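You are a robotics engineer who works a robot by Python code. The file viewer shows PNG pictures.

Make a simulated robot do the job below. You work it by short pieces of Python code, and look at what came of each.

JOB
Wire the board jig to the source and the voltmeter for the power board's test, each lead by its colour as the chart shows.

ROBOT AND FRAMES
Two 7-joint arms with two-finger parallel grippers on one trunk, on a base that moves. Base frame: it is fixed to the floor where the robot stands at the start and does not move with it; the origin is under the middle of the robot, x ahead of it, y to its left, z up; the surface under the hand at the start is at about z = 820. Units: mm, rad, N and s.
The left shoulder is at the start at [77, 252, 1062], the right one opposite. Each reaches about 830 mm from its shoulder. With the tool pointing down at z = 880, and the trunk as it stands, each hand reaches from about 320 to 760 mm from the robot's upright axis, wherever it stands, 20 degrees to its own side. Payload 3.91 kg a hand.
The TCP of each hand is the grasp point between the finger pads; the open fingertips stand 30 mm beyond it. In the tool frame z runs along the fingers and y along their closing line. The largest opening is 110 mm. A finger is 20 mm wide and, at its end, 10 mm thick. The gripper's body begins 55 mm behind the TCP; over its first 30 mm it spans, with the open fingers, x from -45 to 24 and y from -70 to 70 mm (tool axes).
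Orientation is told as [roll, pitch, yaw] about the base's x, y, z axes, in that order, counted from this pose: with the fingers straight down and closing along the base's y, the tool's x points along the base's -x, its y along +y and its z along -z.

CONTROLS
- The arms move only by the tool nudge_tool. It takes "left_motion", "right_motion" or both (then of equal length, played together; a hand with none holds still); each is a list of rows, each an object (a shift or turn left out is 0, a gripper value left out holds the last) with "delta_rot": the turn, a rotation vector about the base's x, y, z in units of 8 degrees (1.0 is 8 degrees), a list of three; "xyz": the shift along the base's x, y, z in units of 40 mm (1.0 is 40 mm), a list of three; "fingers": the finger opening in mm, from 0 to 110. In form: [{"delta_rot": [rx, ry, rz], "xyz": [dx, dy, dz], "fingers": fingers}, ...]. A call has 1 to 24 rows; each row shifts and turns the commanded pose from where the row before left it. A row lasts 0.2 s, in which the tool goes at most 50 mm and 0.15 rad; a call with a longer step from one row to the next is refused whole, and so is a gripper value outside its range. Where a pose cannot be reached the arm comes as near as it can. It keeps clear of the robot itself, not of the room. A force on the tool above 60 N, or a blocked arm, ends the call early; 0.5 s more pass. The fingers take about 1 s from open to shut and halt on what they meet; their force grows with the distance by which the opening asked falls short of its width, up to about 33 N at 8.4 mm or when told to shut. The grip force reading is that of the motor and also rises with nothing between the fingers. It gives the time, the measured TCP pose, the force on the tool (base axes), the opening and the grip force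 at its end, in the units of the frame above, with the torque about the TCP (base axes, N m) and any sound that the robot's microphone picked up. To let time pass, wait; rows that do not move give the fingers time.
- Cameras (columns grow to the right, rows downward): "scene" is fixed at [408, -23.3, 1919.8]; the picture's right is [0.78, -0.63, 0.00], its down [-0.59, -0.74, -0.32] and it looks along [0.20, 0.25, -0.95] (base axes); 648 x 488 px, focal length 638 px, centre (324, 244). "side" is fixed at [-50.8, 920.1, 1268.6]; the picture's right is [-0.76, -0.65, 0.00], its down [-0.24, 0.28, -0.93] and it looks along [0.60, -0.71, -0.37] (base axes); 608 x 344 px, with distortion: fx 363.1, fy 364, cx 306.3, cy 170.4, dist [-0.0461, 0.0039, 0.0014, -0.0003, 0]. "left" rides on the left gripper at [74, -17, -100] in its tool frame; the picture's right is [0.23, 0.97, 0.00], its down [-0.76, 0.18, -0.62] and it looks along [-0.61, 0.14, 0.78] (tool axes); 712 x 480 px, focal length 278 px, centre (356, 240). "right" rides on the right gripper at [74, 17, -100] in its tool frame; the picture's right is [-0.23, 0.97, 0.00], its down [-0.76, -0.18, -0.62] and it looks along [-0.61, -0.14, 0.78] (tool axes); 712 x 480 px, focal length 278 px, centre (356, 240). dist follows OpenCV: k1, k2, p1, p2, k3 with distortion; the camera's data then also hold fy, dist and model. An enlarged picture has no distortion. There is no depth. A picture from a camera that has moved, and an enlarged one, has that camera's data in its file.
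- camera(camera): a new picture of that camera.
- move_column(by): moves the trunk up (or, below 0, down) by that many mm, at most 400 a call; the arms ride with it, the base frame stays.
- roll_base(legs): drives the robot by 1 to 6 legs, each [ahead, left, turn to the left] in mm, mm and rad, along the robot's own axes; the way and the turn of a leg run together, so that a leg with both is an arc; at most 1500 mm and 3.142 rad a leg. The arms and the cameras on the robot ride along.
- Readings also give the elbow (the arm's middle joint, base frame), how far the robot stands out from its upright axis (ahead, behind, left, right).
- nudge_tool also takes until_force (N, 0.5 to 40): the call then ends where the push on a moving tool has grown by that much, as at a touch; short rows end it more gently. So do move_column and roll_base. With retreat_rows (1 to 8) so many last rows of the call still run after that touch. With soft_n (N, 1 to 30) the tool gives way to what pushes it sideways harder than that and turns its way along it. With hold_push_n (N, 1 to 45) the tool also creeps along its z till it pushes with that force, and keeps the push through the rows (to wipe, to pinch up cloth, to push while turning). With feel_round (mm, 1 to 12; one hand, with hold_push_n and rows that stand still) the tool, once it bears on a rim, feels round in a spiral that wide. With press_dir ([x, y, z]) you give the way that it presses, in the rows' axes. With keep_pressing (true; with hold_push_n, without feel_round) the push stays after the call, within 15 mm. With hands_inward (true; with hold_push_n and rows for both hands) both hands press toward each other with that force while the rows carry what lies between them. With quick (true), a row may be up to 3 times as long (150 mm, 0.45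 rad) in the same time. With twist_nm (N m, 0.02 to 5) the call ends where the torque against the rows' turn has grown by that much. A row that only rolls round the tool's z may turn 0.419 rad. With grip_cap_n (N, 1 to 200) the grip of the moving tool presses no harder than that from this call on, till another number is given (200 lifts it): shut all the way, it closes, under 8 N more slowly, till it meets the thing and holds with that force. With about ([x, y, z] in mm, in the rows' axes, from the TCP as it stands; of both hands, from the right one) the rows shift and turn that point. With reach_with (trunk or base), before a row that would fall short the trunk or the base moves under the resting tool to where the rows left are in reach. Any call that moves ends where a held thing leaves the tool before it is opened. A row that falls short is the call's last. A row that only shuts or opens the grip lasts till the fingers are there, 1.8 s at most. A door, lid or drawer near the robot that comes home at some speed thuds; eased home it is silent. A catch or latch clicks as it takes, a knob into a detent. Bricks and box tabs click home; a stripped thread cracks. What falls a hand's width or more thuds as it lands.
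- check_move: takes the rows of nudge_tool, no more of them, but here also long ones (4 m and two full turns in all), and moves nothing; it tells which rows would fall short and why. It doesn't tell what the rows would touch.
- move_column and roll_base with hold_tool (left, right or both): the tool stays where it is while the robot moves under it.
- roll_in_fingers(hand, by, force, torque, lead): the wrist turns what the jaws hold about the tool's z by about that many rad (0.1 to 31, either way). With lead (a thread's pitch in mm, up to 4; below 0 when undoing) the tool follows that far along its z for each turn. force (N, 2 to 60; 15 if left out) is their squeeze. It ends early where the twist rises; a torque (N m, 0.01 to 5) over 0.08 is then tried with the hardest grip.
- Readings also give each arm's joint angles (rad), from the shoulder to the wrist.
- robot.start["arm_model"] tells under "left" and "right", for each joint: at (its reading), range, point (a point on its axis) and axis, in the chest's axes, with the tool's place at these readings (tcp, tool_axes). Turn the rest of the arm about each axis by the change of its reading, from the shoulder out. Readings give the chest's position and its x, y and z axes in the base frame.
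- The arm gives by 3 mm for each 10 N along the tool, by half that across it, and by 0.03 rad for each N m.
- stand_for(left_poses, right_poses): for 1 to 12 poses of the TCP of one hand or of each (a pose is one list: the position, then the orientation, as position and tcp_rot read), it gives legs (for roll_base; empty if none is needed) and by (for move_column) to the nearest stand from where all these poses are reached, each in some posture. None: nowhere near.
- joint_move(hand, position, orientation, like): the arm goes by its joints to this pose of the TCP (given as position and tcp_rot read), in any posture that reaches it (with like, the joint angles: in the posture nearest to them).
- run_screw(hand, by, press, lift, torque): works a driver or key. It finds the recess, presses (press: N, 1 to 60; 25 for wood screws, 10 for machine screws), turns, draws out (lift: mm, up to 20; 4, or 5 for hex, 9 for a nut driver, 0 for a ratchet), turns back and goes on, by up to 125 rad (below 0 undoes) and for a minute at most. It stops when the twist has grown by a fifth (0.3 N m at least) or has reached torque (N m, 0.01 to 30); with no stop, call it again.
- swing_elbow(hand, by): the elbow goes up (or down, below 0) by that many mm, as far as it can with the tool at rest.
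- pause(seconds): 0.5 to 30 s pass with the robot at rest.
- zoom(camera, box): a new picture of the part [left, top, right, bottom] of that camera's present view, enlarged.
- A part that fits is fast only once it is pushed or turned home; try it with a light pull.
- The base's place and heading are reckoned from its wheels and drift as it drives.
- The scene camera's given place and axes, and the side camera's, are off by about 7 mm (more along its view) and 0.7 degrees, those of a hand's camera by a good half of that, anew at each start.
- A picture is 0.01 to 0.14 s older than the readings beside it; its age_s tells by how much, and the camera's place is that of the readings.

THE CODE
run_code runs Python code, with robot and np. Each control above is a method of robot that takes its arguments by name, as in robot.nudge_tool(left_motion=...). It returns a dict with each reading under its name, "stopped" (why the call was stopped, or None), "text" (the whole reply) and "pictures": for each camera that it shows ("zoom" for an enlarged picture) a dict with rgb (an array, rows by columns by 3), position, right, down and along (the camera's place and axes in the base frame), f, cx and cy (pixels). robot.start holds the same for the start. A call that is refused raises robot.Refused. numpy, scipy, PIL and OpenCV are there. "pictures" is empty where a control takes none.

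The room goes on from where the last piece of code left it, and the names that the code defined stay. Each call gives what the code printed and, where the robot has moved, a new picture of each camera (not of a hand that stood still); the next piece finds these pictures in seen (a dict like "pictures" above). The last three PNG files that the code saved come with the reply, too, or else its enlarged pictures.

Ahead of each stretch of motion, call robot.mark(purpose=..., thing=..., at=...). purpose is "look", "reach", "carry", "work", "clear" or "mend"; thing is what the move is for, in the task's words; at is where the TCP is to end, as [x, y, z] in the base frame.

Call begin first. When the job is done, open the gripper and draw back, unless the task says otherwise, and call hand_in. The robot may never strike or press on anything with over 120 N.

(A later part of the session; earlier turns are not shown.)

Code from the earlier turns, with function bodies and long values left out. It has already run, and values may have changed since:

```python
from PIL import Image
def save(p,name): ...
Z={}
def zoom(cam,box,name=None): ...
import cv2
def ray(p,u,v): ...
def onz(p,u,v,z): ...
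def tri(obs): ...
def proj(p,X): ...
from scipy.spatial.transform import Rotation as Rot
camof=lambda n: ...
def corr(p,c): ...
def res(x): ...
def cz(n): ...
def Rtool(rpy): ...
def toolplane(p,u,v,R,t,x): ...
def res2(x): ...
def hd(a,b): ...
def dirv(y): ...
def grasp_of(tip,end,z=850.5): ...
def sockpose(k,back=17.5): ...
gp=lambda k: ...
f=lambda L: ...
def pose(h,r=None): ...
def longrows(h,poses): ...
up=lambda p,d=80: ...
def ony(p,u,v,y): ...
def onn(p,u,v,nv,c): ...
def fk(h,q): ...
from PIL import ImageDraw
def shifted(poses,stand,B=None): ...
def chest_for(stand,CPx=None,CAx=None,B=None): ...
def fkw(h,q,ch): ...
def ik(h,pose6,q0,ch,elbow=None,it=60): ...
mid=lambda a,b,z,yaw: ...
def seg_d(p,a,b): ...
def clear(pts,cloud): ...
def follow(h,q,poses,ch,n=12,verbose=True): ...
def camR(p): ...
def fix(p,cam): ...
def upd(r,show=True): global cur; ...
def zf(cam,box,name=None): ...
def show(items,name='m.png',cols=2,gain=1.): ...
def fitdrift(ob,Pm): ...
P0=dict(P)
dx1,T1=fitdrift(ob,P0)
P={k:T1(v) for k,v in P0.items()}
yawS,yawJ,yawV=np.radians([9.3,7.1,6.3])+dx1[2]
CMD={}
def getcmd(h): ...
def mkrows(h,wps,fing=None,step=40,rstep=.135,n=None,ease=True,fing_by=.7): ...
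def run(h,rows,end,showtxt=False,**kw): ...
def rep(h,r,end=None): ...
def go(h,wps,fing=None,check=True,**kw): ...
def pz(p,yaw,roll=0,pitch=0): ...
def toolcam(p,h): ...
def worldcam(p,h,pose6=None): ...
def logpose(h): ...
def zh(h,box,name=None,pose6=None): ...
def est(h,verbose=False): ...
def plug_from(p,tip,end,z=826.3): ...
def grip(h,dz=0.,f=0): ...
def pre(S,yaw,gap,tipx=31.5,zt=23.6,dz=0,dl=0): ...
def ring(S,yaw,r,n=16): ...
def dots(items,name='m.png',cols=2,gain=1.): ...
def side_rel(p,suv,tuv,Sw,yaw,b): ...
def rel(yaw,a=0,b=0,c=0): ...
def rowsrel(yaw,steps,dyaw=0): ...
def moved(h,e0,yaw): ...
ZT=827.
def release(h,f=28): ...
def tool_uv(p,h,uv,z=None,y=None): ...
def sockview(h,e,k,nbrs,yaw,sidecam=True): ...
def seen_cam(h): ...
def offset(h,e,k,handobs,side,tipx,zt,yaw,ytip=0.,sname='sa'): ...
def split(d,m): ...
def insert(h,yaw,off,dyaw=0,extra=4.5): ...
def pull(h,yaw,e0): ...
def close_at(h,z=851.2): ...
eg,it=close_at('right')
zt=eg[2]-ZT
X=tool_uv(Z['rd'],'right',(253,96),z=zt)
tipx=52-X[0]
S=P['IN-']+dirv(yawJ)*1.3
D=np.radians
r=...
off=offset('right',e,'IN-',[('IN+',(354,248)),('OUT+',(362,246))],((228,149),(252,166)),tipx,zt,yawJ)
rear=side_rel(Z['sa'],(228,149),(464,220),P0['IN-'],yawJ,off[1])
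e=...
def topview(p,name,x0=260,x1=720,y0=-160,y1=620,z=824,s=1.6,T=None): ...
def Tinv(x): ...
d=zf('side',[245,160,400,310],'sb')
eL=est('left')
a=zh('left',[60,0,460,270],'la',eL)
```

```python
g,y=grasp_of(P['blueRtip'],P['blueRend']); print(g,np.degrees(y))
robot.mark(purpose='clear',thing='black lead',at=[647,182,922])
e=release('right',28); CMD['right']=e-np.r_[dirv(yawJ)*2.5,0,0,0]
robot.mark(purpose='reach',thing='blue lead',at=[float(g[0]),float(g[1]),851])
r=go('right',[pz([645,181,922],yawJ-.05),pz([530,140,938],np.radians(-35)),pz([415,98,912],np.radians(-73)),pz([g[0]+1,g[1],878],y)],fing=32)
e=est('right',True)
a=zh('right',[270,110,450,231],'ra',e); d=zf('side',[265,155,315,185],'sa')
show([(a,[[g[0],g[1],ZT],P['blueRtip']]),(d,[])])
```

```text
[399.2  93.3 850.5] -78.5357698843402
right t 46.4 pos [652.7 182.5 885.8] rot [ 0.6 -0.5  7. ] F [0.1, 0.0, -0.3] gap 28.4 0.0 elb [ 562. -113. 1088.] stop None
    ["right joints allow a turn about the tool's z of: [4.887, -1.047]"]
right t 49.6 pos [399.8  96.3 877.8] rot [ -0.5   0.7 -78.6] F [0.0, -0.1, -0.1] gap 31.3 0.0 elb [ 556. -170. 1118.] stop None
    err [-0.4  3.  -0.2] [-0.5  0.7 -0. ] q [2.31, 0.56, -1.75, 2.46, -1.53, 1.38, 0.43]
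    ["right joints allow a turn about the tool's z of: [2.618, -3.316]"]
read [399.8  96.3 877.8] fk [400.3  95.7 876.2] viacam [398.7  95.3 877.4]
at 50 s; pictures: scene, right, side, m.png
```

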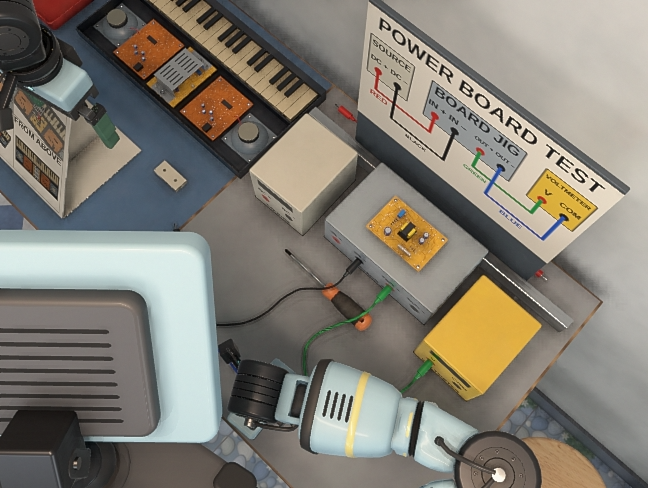

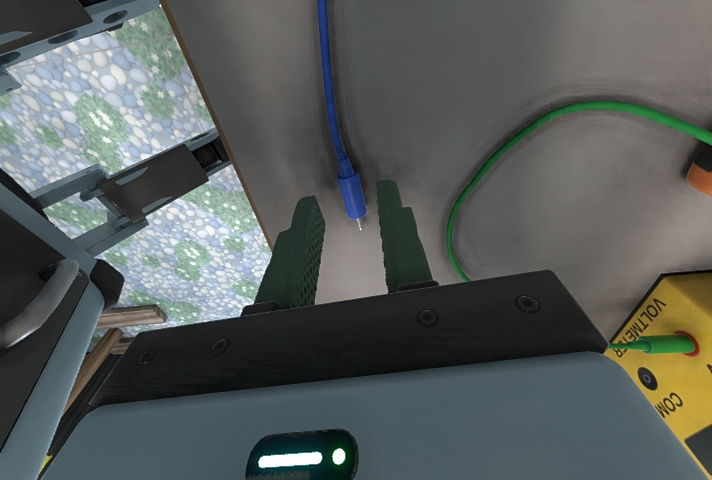

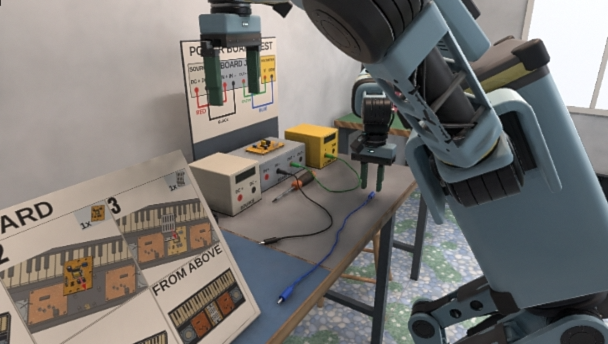

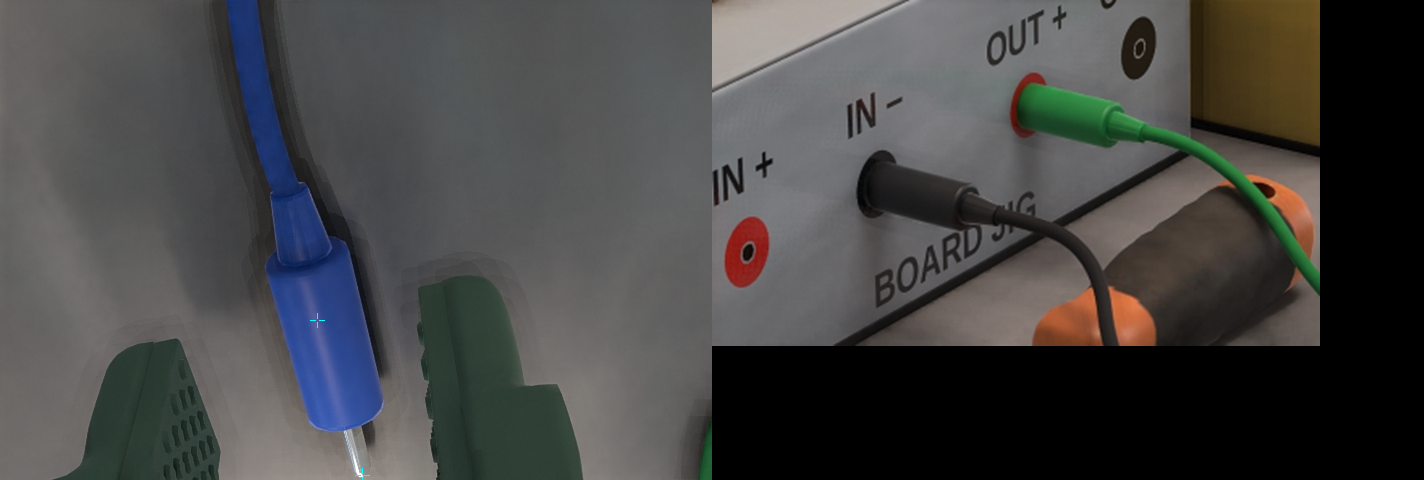

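```python
g,y=plug_from(Z['ra'],(360,479),(289,189),ZT)
CMD['right']=e
r=go('right',[pz([g[0],g[1],866],y),pz([g[0],g[1],851.8],y)],step=12)
eg,it=close_at('right'); show([it],gain=1.3)
```

```text
tip [405.1  63.1 827. ] end [396.  114.2 827. ] len 51.9 yaw -79.9 grasp [399.6  94.1 827. ]
right t 50.5 pos [401.9  92.6 852.4] rot [  0.1  -0.3 -80. ] F [-1.0, -0.6, -0.3] gap 31.3 0.0 elb [ 560. -162. 1099.] stop None
    err [ 2.3 -1.5  0.6] [ 0.1 -0.3 -0.1] q [2.29, 0.55, -1.79, 2.46, -1.6, 1.39, 0.48]
    ["right joints allow a turn about the tool's z of: [2.443, -3.491]"]
right t 51.1 pos [401.4  92.8 852.3] rot [  0.1  -0.3 -80. ] F [1.0, -1.0, 0.7] gap 11.7 32.9 elb [ 561. -163. 1100.] stop None
    ["right joints allow a turn about the tool's z of: [2.443, -3.491]"]
read [401.4  92.8 852.3] fk [402.1  92.  851.2] viacam [401.6  91.6 852.7]
at 51 s; pictures: scene, right, side, m.png
```

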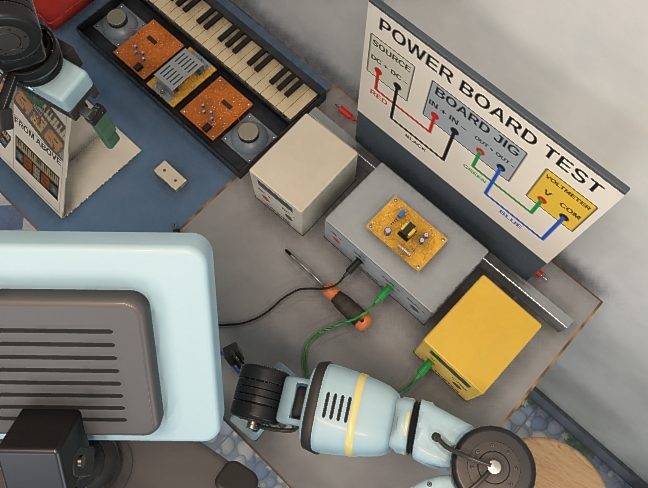

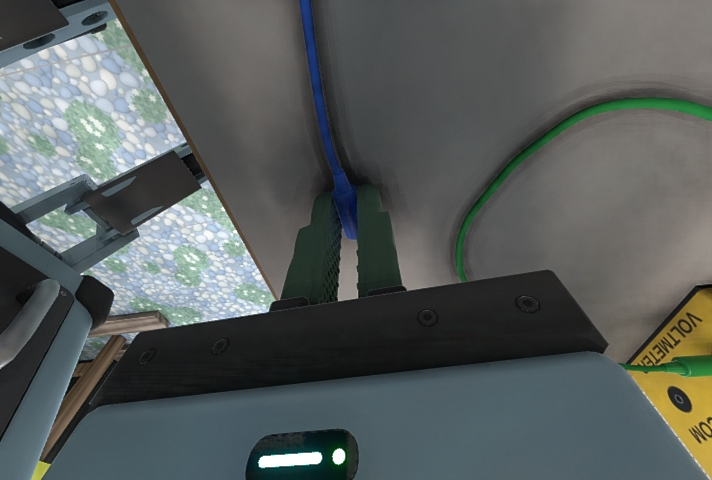

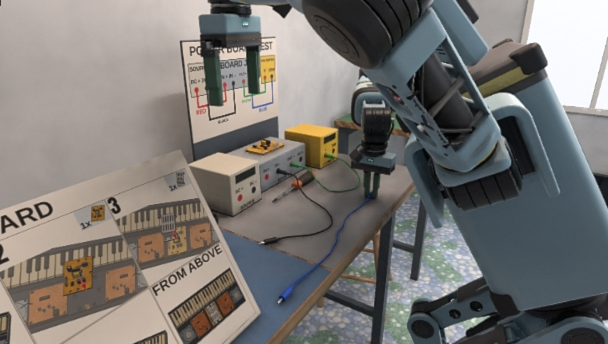

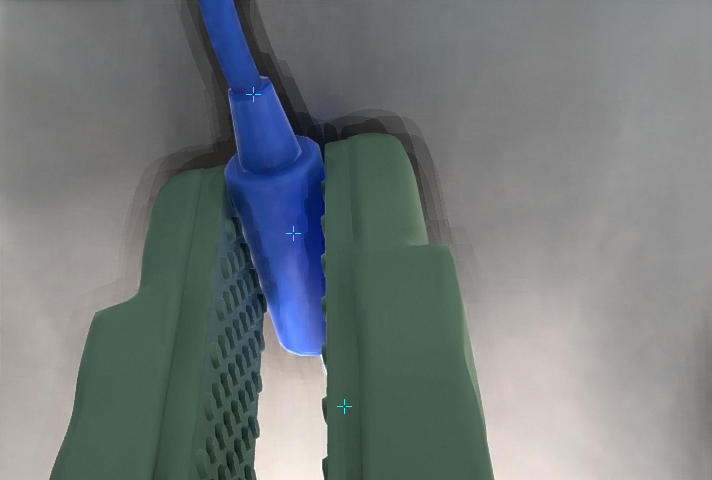

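```python
zt=eg[2]-ZT; X=tool_uv(Z['rd'],'right',(251,85),z=zt); tipx=52-X[0]; print(tipx,zt)
S=P['COM']+dirv(yawV)*.7; S[2]=861.5
robot.mark(purpose='carry',thing='blue lead',at=[float(v) for v in pre(S,yawV,-13,tipx,zt)[:3]])
CMD['right']=eg
r=go('right',[pz([410,80,882],D(-80)),pz([456,15,930],D(-76)),pz([505,-90,975],D(-58)),pz([560,-118,960],D(-28)),pz([592,-90,908],D(0)),pre(S,yawV,7,tipx,zt)])
if r:
    e=est('right',True); sockview('right',e,'COM',['V'],yawV)
    d=zf('side',[245,160,400,310],'sb'); topview(d,'t1.png',T=Tinv(dx1))
```

```text
30.25432575077562 25.068510111860064
right t 54.9 pos [613.3 -82.8 885.7] rot [-0.1 -0.2  5.8] F [-0.7, 0.1, -0.4] gap 11.7 32.8 elb [ 466. -352. 1080.] stop None
    err [-1.6 -1.1 -0.9] [-0.1 -0.2 -0.1] q [2.29, 1.2, -1.71, 2.05, -1.52, 1.55, -2.07]
    ["right joints allow a turn about the tool's z of: [5.061, -0.873]"]
read [613.3 -82.8 885.7] fk [614.1 -83.2 885.2] viacam [612.4 -81.8 885.9]
at 55 s; pictures: scene, right, side, m.png, t1.png
```

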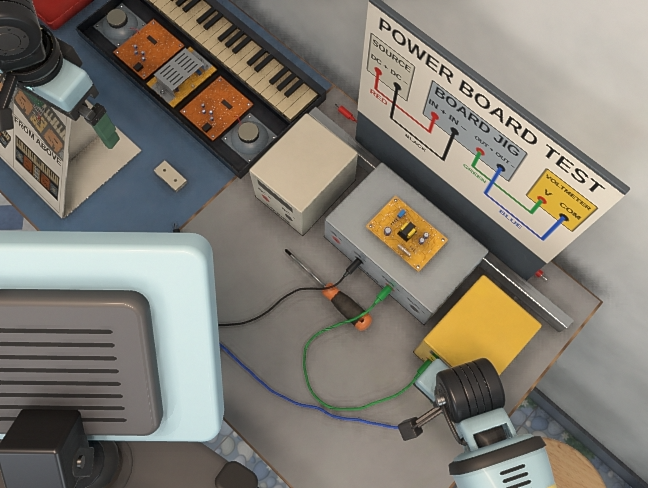

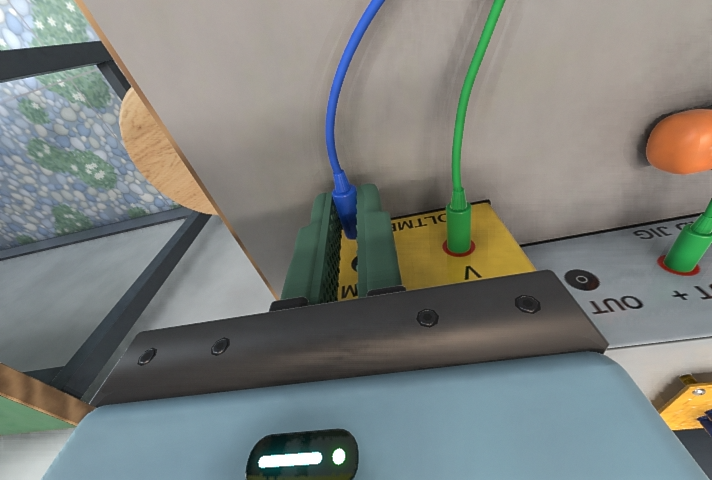

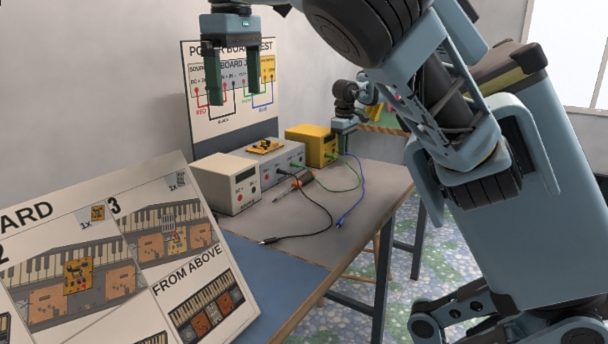

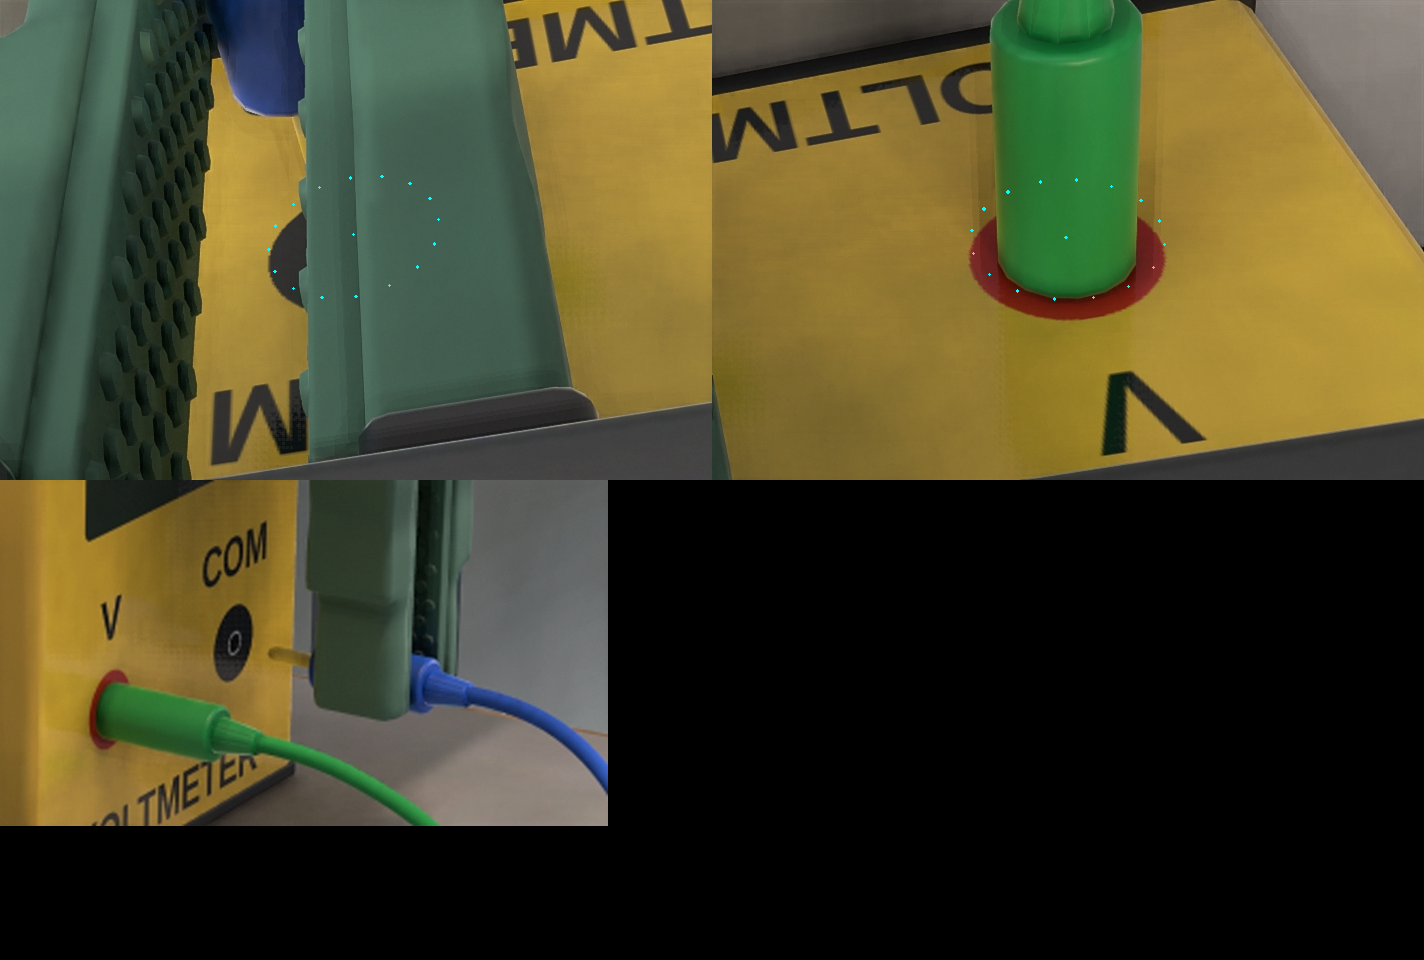

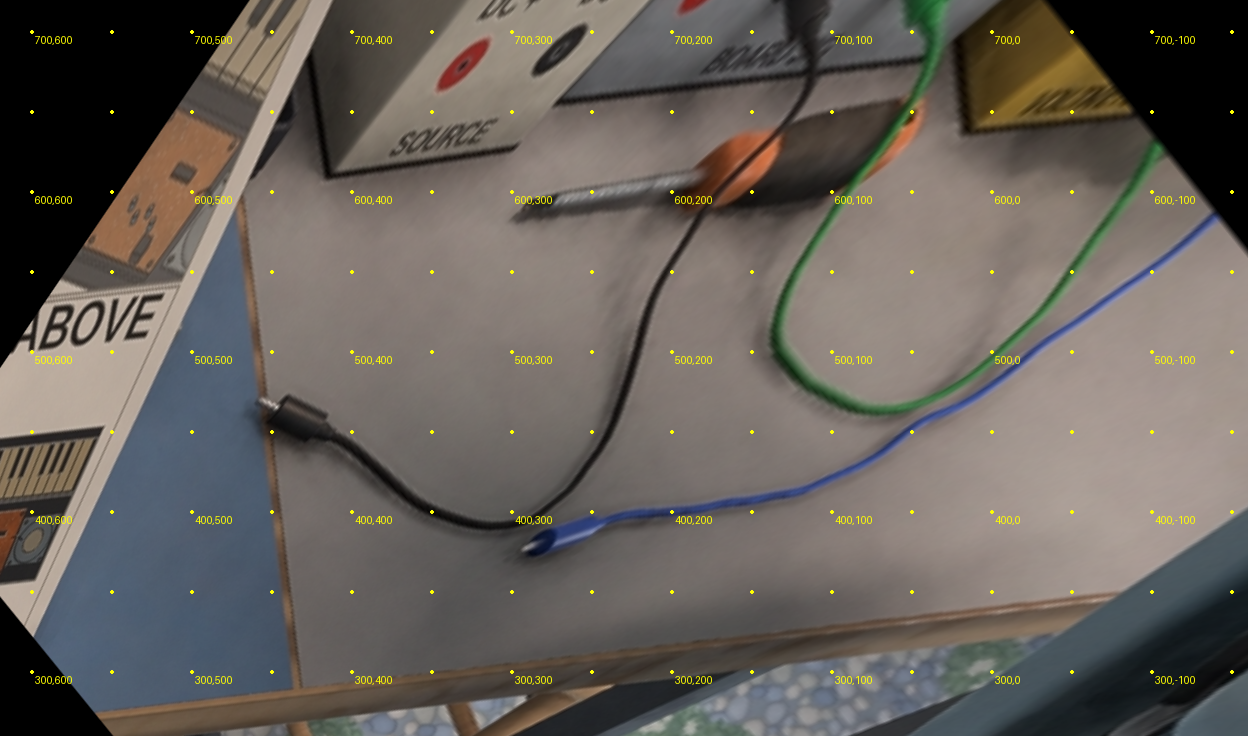

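```python
off=offset('right',e,'COM',[('V',(355,255))],((234,162),(268,172)),tipx,zt,yawV)
rear=side_rel(Z['sa'],(234,162),(469,214),P0['COM'],yawV,off[1]); print(rear)
if abs(off[1])<3 and abs(off[2])<4:
    robot.mark(purpose='work',thing='blue lead',at=[float(v) for v in pre(S,yawV,-13,tipx,zt)[:3]])
    ok,e0=insert('right',yawV,off,0,extra=4.2)
    if ok: e=pull('right',yawV,e0)
    e=est('right'); sockview('right',e,'COM',[],yawV)
    d=zf('side',[300,190,370,245],'sb'); topview(d,'t1.png',x0=320,x1=480,y0=150,y1=380,s=4,T=Tinv(dx1),z=826)
```

```text
tip rel socket (along,left,up) [-8.7 -0.4 -0.9] res [ 0.   0.  -0.1 -0.1  0.3 -0.1  0.5]
[-60.7  -0.4  -1.3]
right t 56.5 pos [629.3 -79.6 885.9] rot [-0.1  0.5  5.9] F [-3.0, -0.4, -2.0] gap 11.7 32.7 elb [ 474. -344. 1082.] stop None
    ["right joints allow a turn about the tool's z of: [5.061, -0.873]"]
moved along/left/up [16.4  1.3  0.9] torque [-0.02, 0.16, 0.03]
depth 7.7
right t 57.7 pos [636.5 -78.8 888.1] rot [-0.2  0.6  6.1] F [-12.5, -0.3, -0.5] gap 11.7 32.4 elb [ 478. -340. 1081.] stop None
    ["right joints allow a turn about the tool's z of: [5.061, -0.873]", 'heard: snap']
moved along/left/up [23.2  1.3  1.7] torque [-0.01, 0.26, 0.02]
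depth 14.5
right t 58.6 pos [636.6 -79.2 886.2] rot [ 0.  -0.5  5.8] F [6.5, 1.2, -0.7] gap 11.7 32.9 elb [ 472. -342. 1079.] stop None
    ["right joints allow a turn about the tool's z of: [5.061, -0.873]"]
moved along/left/up [22.6  1.6  1. ] torque [0.01, -0.13, 0.03]
pull N 6.6
at 59 s; pictures: scene, right, side, m.png, t1.png
```

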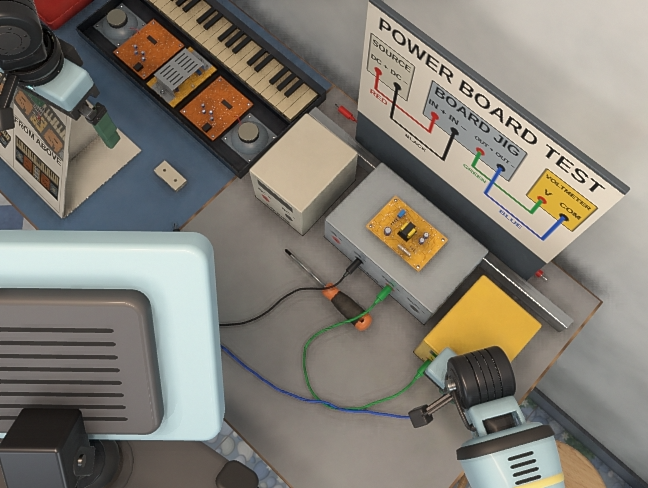

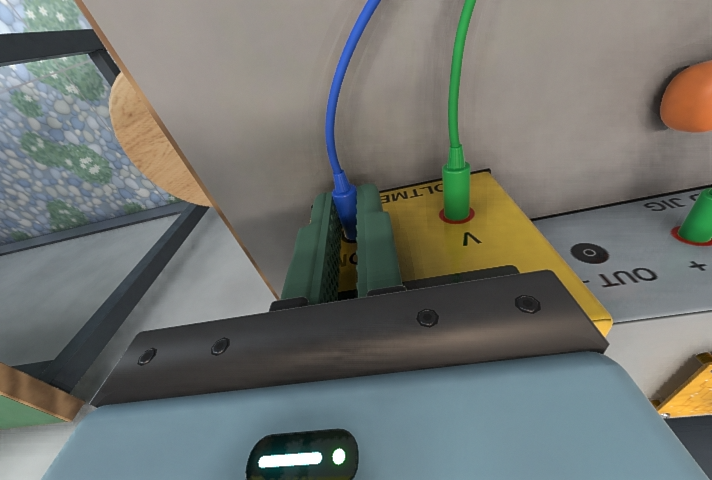

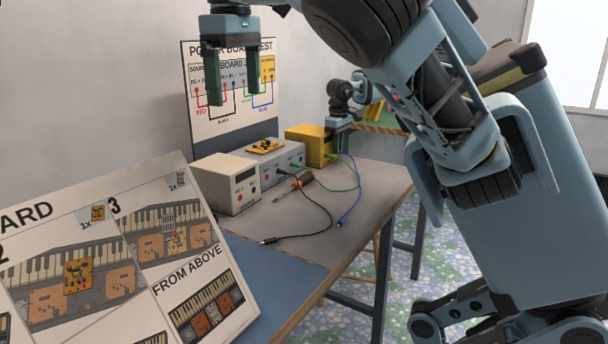

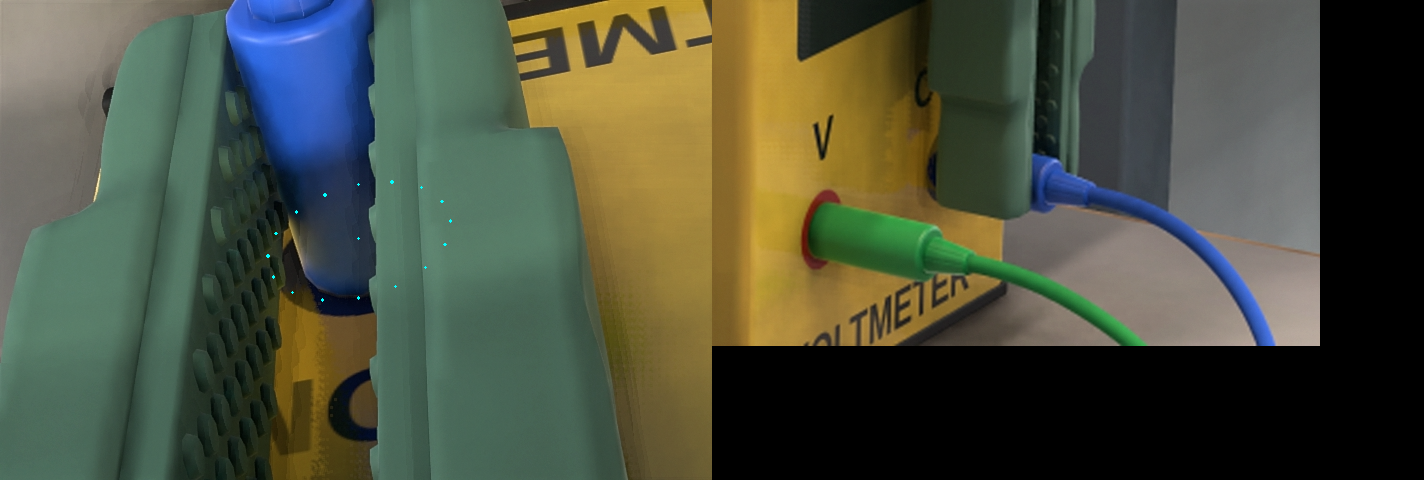

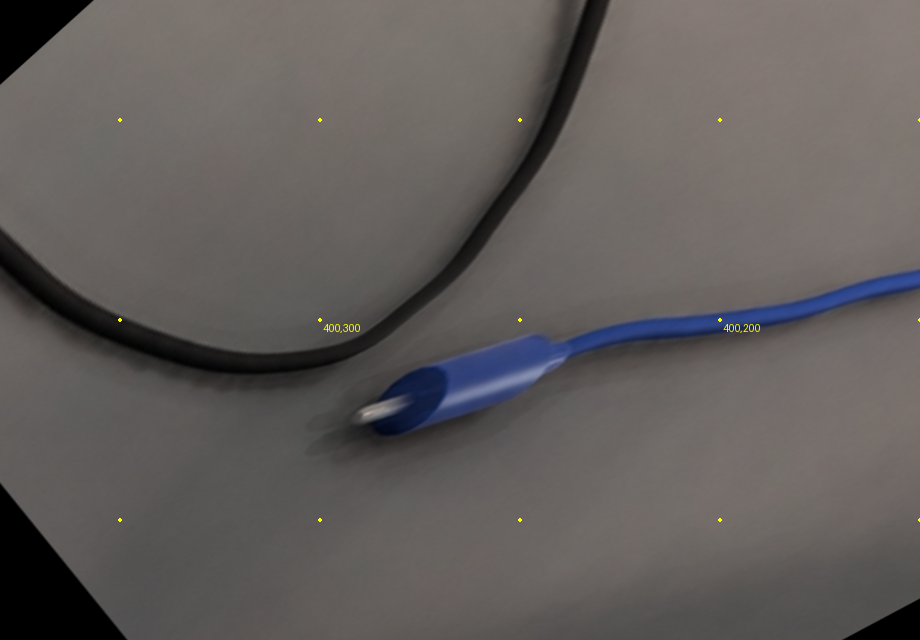

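```python
g=np.array([385,261,827.]); y=D(108)
wps=[pz([630,-78,924],yawV+.05),pz([520,80,940],D(52)),pz([400,235,912],D(101)),pz([g[0],g[1],878],y)]
CMD['right']=e
rows,end=mkrows('right',wps+[pz([g[0]-2,g[1],851],y)]); t=robot.check_move(right_motion=rows[:24])['text']; print(len(rows),t)
if 'every row' in t:
    robot.mark(purpose='clear',thing='blue lead',at=[630,-78,924])
    e=release('right',28); CMD['right']=e-np.r_[dirv(yawV)*2.5,0,0,0]
    robot.mark(purpose='reach',thing='blue lead',at=[384,261,851])
    r=go('right',wps)
    e=est('right',True)
    a=zh('right',[250,110,430,231],'ra',e); d=zf('side',[305,135,355,165],'sa')
    show([(a,[g]),(d,[])])
```

```text
17 every row is in reach
right t 59.6 pos [633.8 -80.  886.7] rot [ 0.  -0.5  5.8] F [0.6, -0.1, -0.4] gap 27.7 0.1 elb [ 472. -342. 1079.] stop None
    ["right joints allow a turn about the tool's z of: [5.061, -0.873]"]
right t 63.4 pos [388.5 258.3 878.4] rot [ -0.1   0.3 108. ] F [-0.8, -0.2, -0.6] gap 27.7 0.1 elb [ 545.   -2. 1088.] stop None
    err [ 3.5 -2.7  0.4] [-0.1  0.3  0. ] q [2.21, 0.06, -1.62, 1.96, -1.52, 1.5, -2.82]
    ["right joints allow a turn about the tool's z of: [6.109, -0.175]"]
read [388.5 258.3 878.4] fk [387.7 259.5 877.6] viacam [386.2 259.8 878.3]
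at 63 s; pictures: scene, right, side, m.png
```

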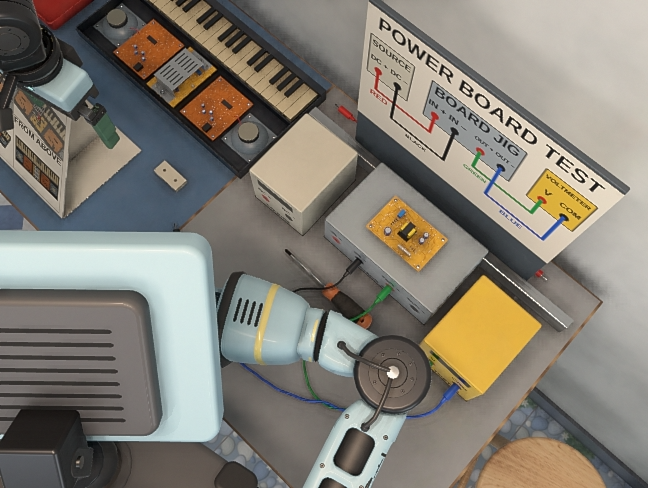

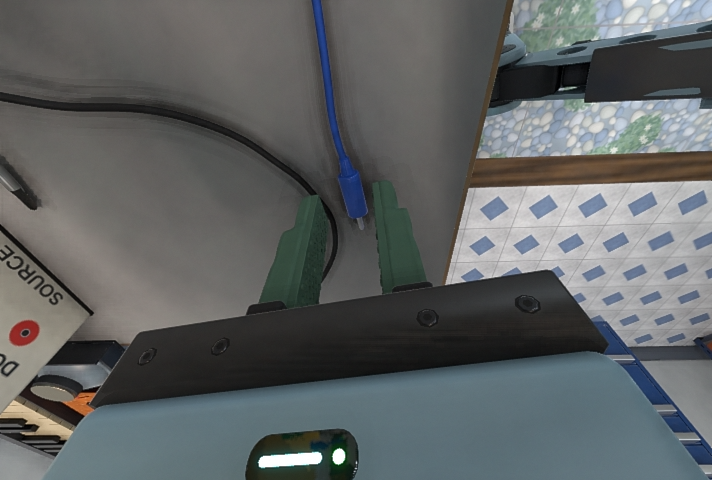

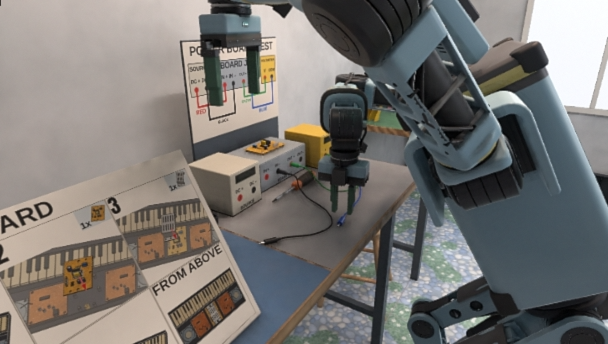

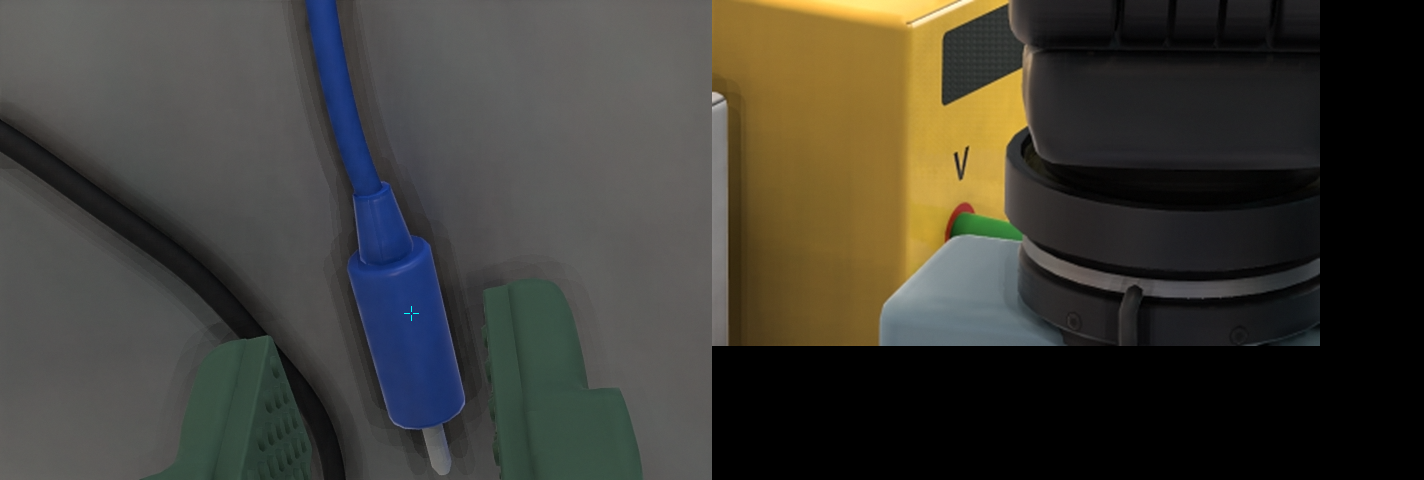

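```python
g,y=plug_from(Z['ra'],(443,476),(372,189),ZT)
for uv in[(100,195),(185,263),(250,326),(300,385),(330,445)]:
    X=onz(Z['ra'],*uv,823); print(X,'along',((X-g)@dirv(y)).round(1),'left',((X-g)@dirv(y+np.pi/2)).round(1))
```

```text
tip [377.1 291.4 827. ] end [392.1 241.8 827. ] len 51.9 yaw 106.9 grasp [386.2 261.3 827. ]
[431.9 247.6 823. ] along -26.3 left -39.7
[420.  257.4 823. ] along -13.5 left -31.2
[410.2 267.4 823. ] along -1.0 left -24.7
[402.1 277.7 823. ] along 11.2 left -20.0
[396.7 289.4 823. ] along 23.8 left -18.2
at 63 s; pictures: none, as the robot has not moved
```

```python
CMD['right']=e; lv=dirv(y+np.pi/2)
r=go('right',[pz([*(g+lv*2.5)[:2],866],y),pz([*(g+lv*3.5)[:2],858],y),pz([*(g+lv*8)[:2],852],y)],step=8)
eg,it=close_at('right'); show([it],gain=1.3)
```

```text
right t 64.7 pos [378.4 260.7 852.7] rot [ -0.2   0.3 106.9] F [0.3, 0.4, -0.6] gap 27.7 0.3 elb [ 542.    1. 1075.] stop None
    err [-0.2  1.8  0.7] [-0.2  0.3  0. ] q [2.17, 0.04, -1.67, 1.96, -1.57, 1.47, -2.77]
    ["right joints allow a turn about the tool's z of: [5.76, -0.175]"]
right t 65.3 pos [378.4 260.6 852.5] rot [ -0.1   0.3 106.9] F [-0.6, -1.2, -0.3] gap 12.0 33.2 elb [ 542.    1. 1075.] stop None
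    ["right joints allow a turn about the tool's z of: [5.76, -0.175]"]
read [378.4 260.6 852.5] fk [378.6 260.9 851.2] viacam [377.2 260.9 852. ]
at 65 s; pictures: scene, right, side, m.png
```

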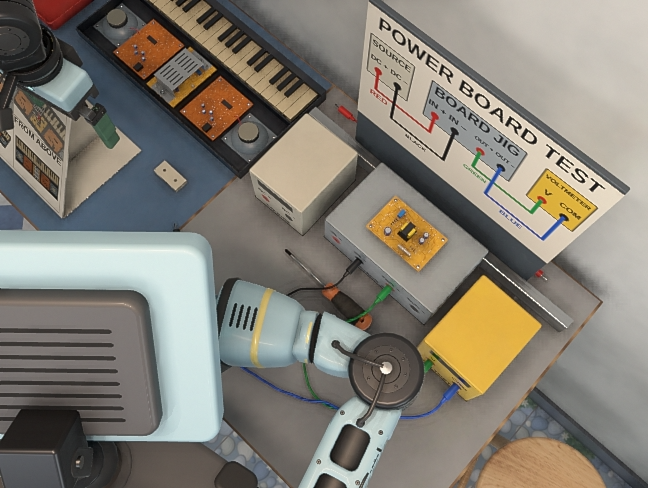

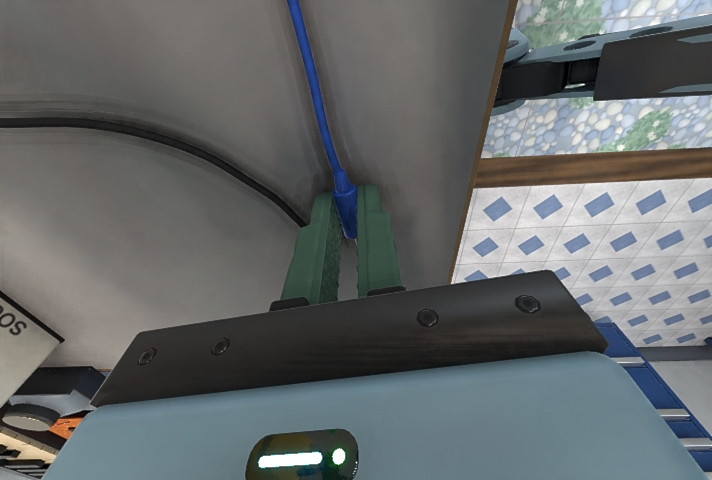

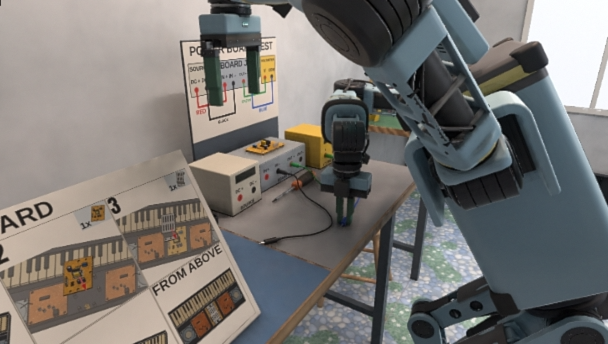

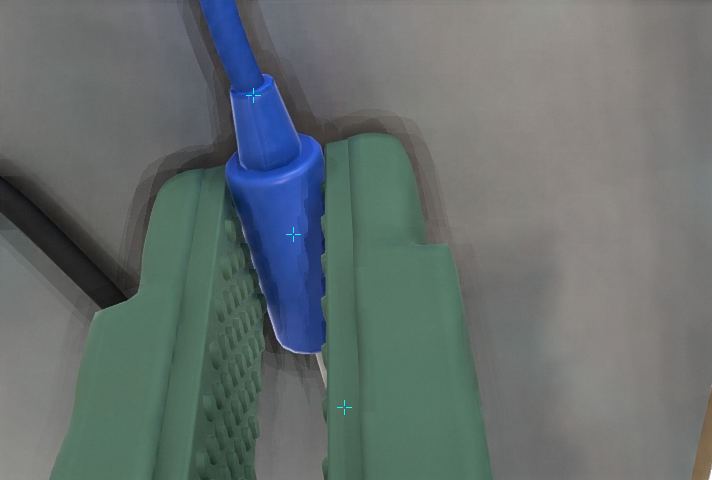

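```python
zt=eg[2]-ZT; X=tool_uv(Z['rd'],'right',(252,84),z=zt); tipx=52-X[0]; print(tipx,zt)
S=P['OUT-']+dirv(yawJ)*1.3; S[2]=861.8
robot.mark(purpose='carry',thing='blue lead',at=[float(v) for v in pre(S,yawJ,-13,tipx,zt)[:3]])
CMD['right']=eg
r=go('right',[pz([388,248,886],D(102)),pz([470,165,935],D(66)),pz([575,78,932],D(24)),pre(S,yawJ,24,tipx,zt,dz=12),pre(S,yawJ,7,tipx,zt)])
if r:
    e=est('right',True); sockview('right',e,'OUT-',['OUT+','IN-'],yawJ)
```

```text
30.08246902289605 24.896133487100997
right t 69.2 pos [649.1  54.6 887.5] rot [ 0.  -0.2  6.9] F [0.9, 0.5, 0.1] gap 12.0 33.0 elb [ 540. -235. 1088.] stop None
    err [-0.1 -1.5  0.8] [ 0.  -0.2  0.1] q [2.24, 0.77, -1.68, 1.78, -1.51, 1.52, -1.94]
    ["right joints allow a turn about the tool's z of: [4.887, -1.047]"]
read [649.1  54.6 887.5] fk [649.3  55.2 886.7] viacam [649.5  55.3 887. ]
at 69 s; pictures: scene, right, side, m.png
```

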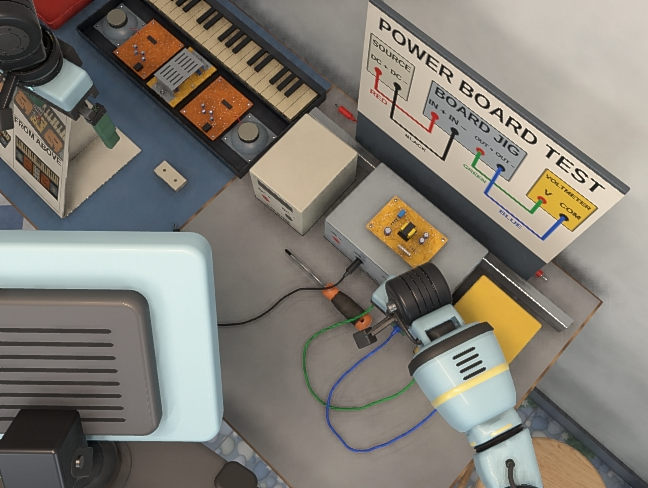

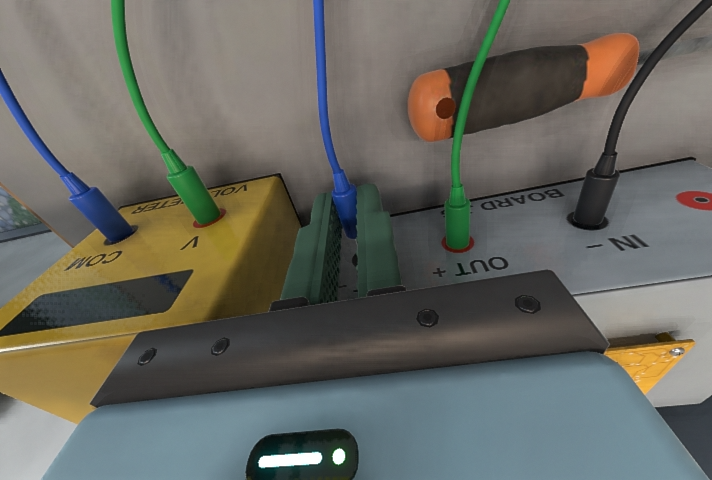

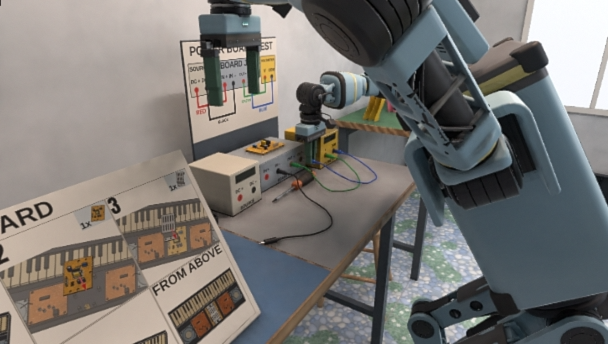

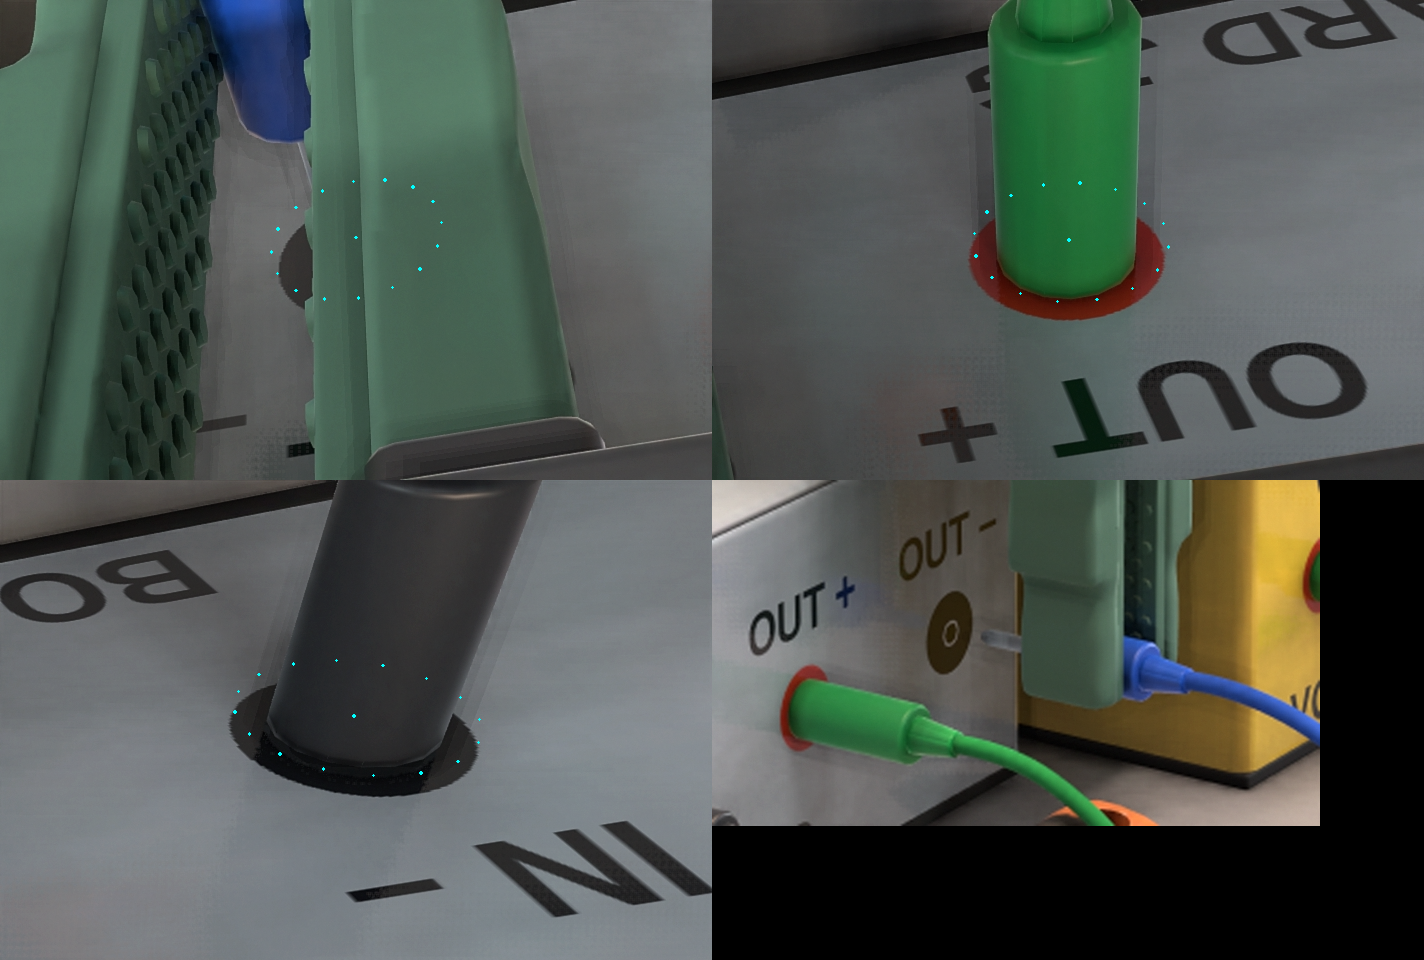

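```python
off=offset('right',e,'OUT-',[('OUT+',(355,255)),('IN-',(352,253)),('OUT-',(364,253))],((238,153),(270,156)),tipx,zt,yawJ)
rear=side_rel(Z['sa'],(238,153),(474,201),P0['OUT-'],yawJ,off[1]); print(rear)
if abs(off[1])<3 and abs(off[2])<4:
    robot.mark(purpose='work',thing='blue lead',at=[float(v) for v in pre(S,yawJ,-13,tipx,zt)[:3]])
    ok,e0=insert('right',yawJ,off-[0,0,.2],0,extra=4.2)
    if ok: e=pull('right',yawJ,e0)
    e=est('right'); sockview('right',e,'OUT-',[],yawJ)
```

```text
tip rel socket (along,left,up) [-7.1 -1.   0.9] res [ 0.8  0.2  0.3  0.1 -1.2  0.8 -0.6 -1.3  0.5  0.1  0.4]
[-59.3  -1.    0.4]
right t 70.8 pos [663.6  58.  887.7] rot [-0.1 -0.3  6.7] F [-2.8, -2.1, 1.7] gap 12.0 33.1 elb [ 546. -228. 1088.] stop None
    ["right joints allow a turn about the tool's z of: [4.887, -0.873]"]
moved along/left/up [14.9  1.3  0. ] torque [-0.06, 0.0, -0.08]
depth 7.7
right t 72.1 pos [669.7  58.7 888.2] rot [0.1 0.3 6.9] F [-11.4, 0.7, 2.4] gap 12.0 33.2 elb [ 546. -222. 1087.] stop None
    ["right joints allow a turn about the tool's z of: [5.061, -0.873]", 'heard: snap']
moved along/left/up [20.8  0.9  0.6] torque [-0.01, 0.2, 0.03]
depth 13.7
right t 73.0 pos [669.2  58.7 887.8] rot [ 0.2 -1.   6.7] F [8.3, 2.2, 0.8] gap 12.0 33.0 elb [ 546. -226. 1085.] stop None
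    ["right joints allow a turn about the tool's z of: [5.236, -0.873]"]
moved along/left/up [20.4  1.   0.1] torque [0.01, -0.17, 0.01]
pull N 8.5
at 73 s; pictures: scene, right, side, m.png
```

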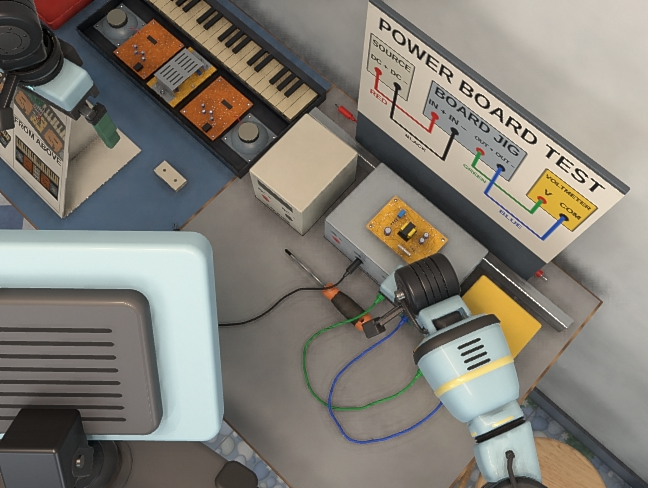

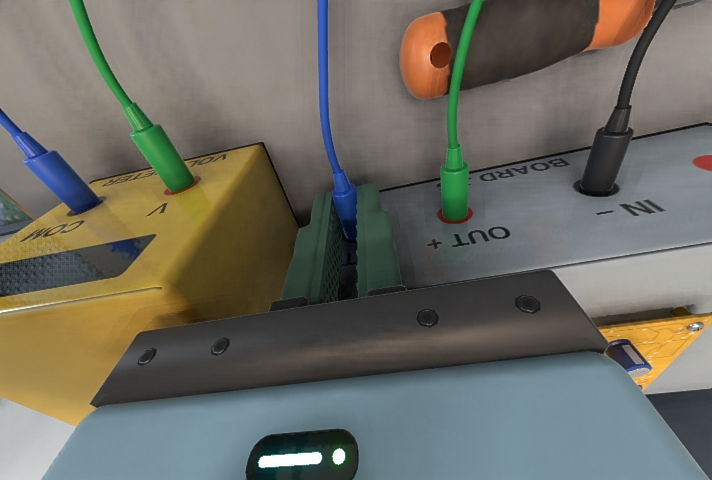

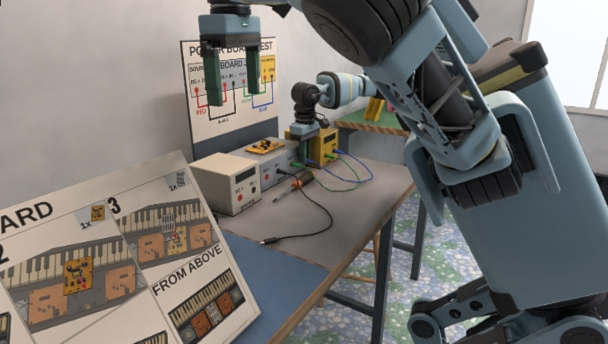

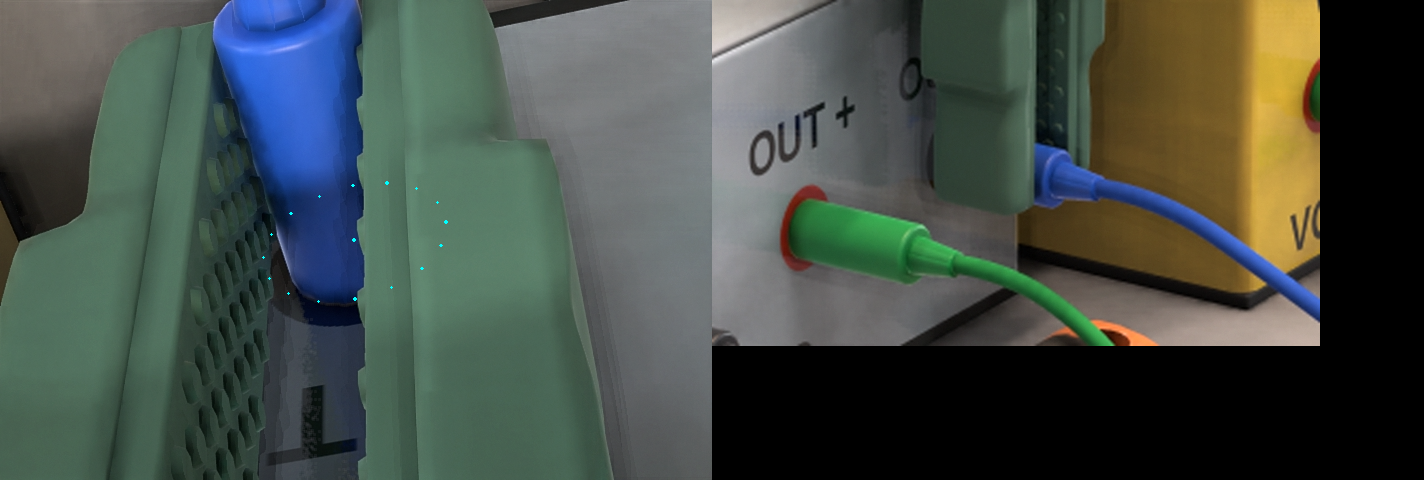

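```python
eL=est('left'); a=zh('left',[230,10,380,111],'la',eL); b=zh('left',[170,205,290,286],'lb',eL); c=zf('scene',[310,80,380,150],'ca'); d=zf('side',[245,220,305,260],'sb')
show([(a,[]),(b,[]),(c,[]),(d,[])],gain=1.3)
CMD['right']=e
gb=[459,433,851]
rows,end=mkrows('right',[pz([660,60,925],yawJ),pz([520,300,940],D(45)),pz([459,433,880],D(65)),pz(gb,D(65))]); print(robot.check_move(right_motion=rows[:24])['text'])
```

```text
right hand would fall short: row 12, 13 (row 12: the arm would meet the robot's body; short by 30.0 mm and 0.07 rad; no clear posture reaches the last pose from here; it does with the base 71.0 mm ahead and 71.0 to the left; it does with the tool turned by [0.244, 0.087, 0.0] rad about the base axes; with reach_with the robot looks for a place from which the rows are in reach)
at 73 s; pictures: scene, side, m.png
```

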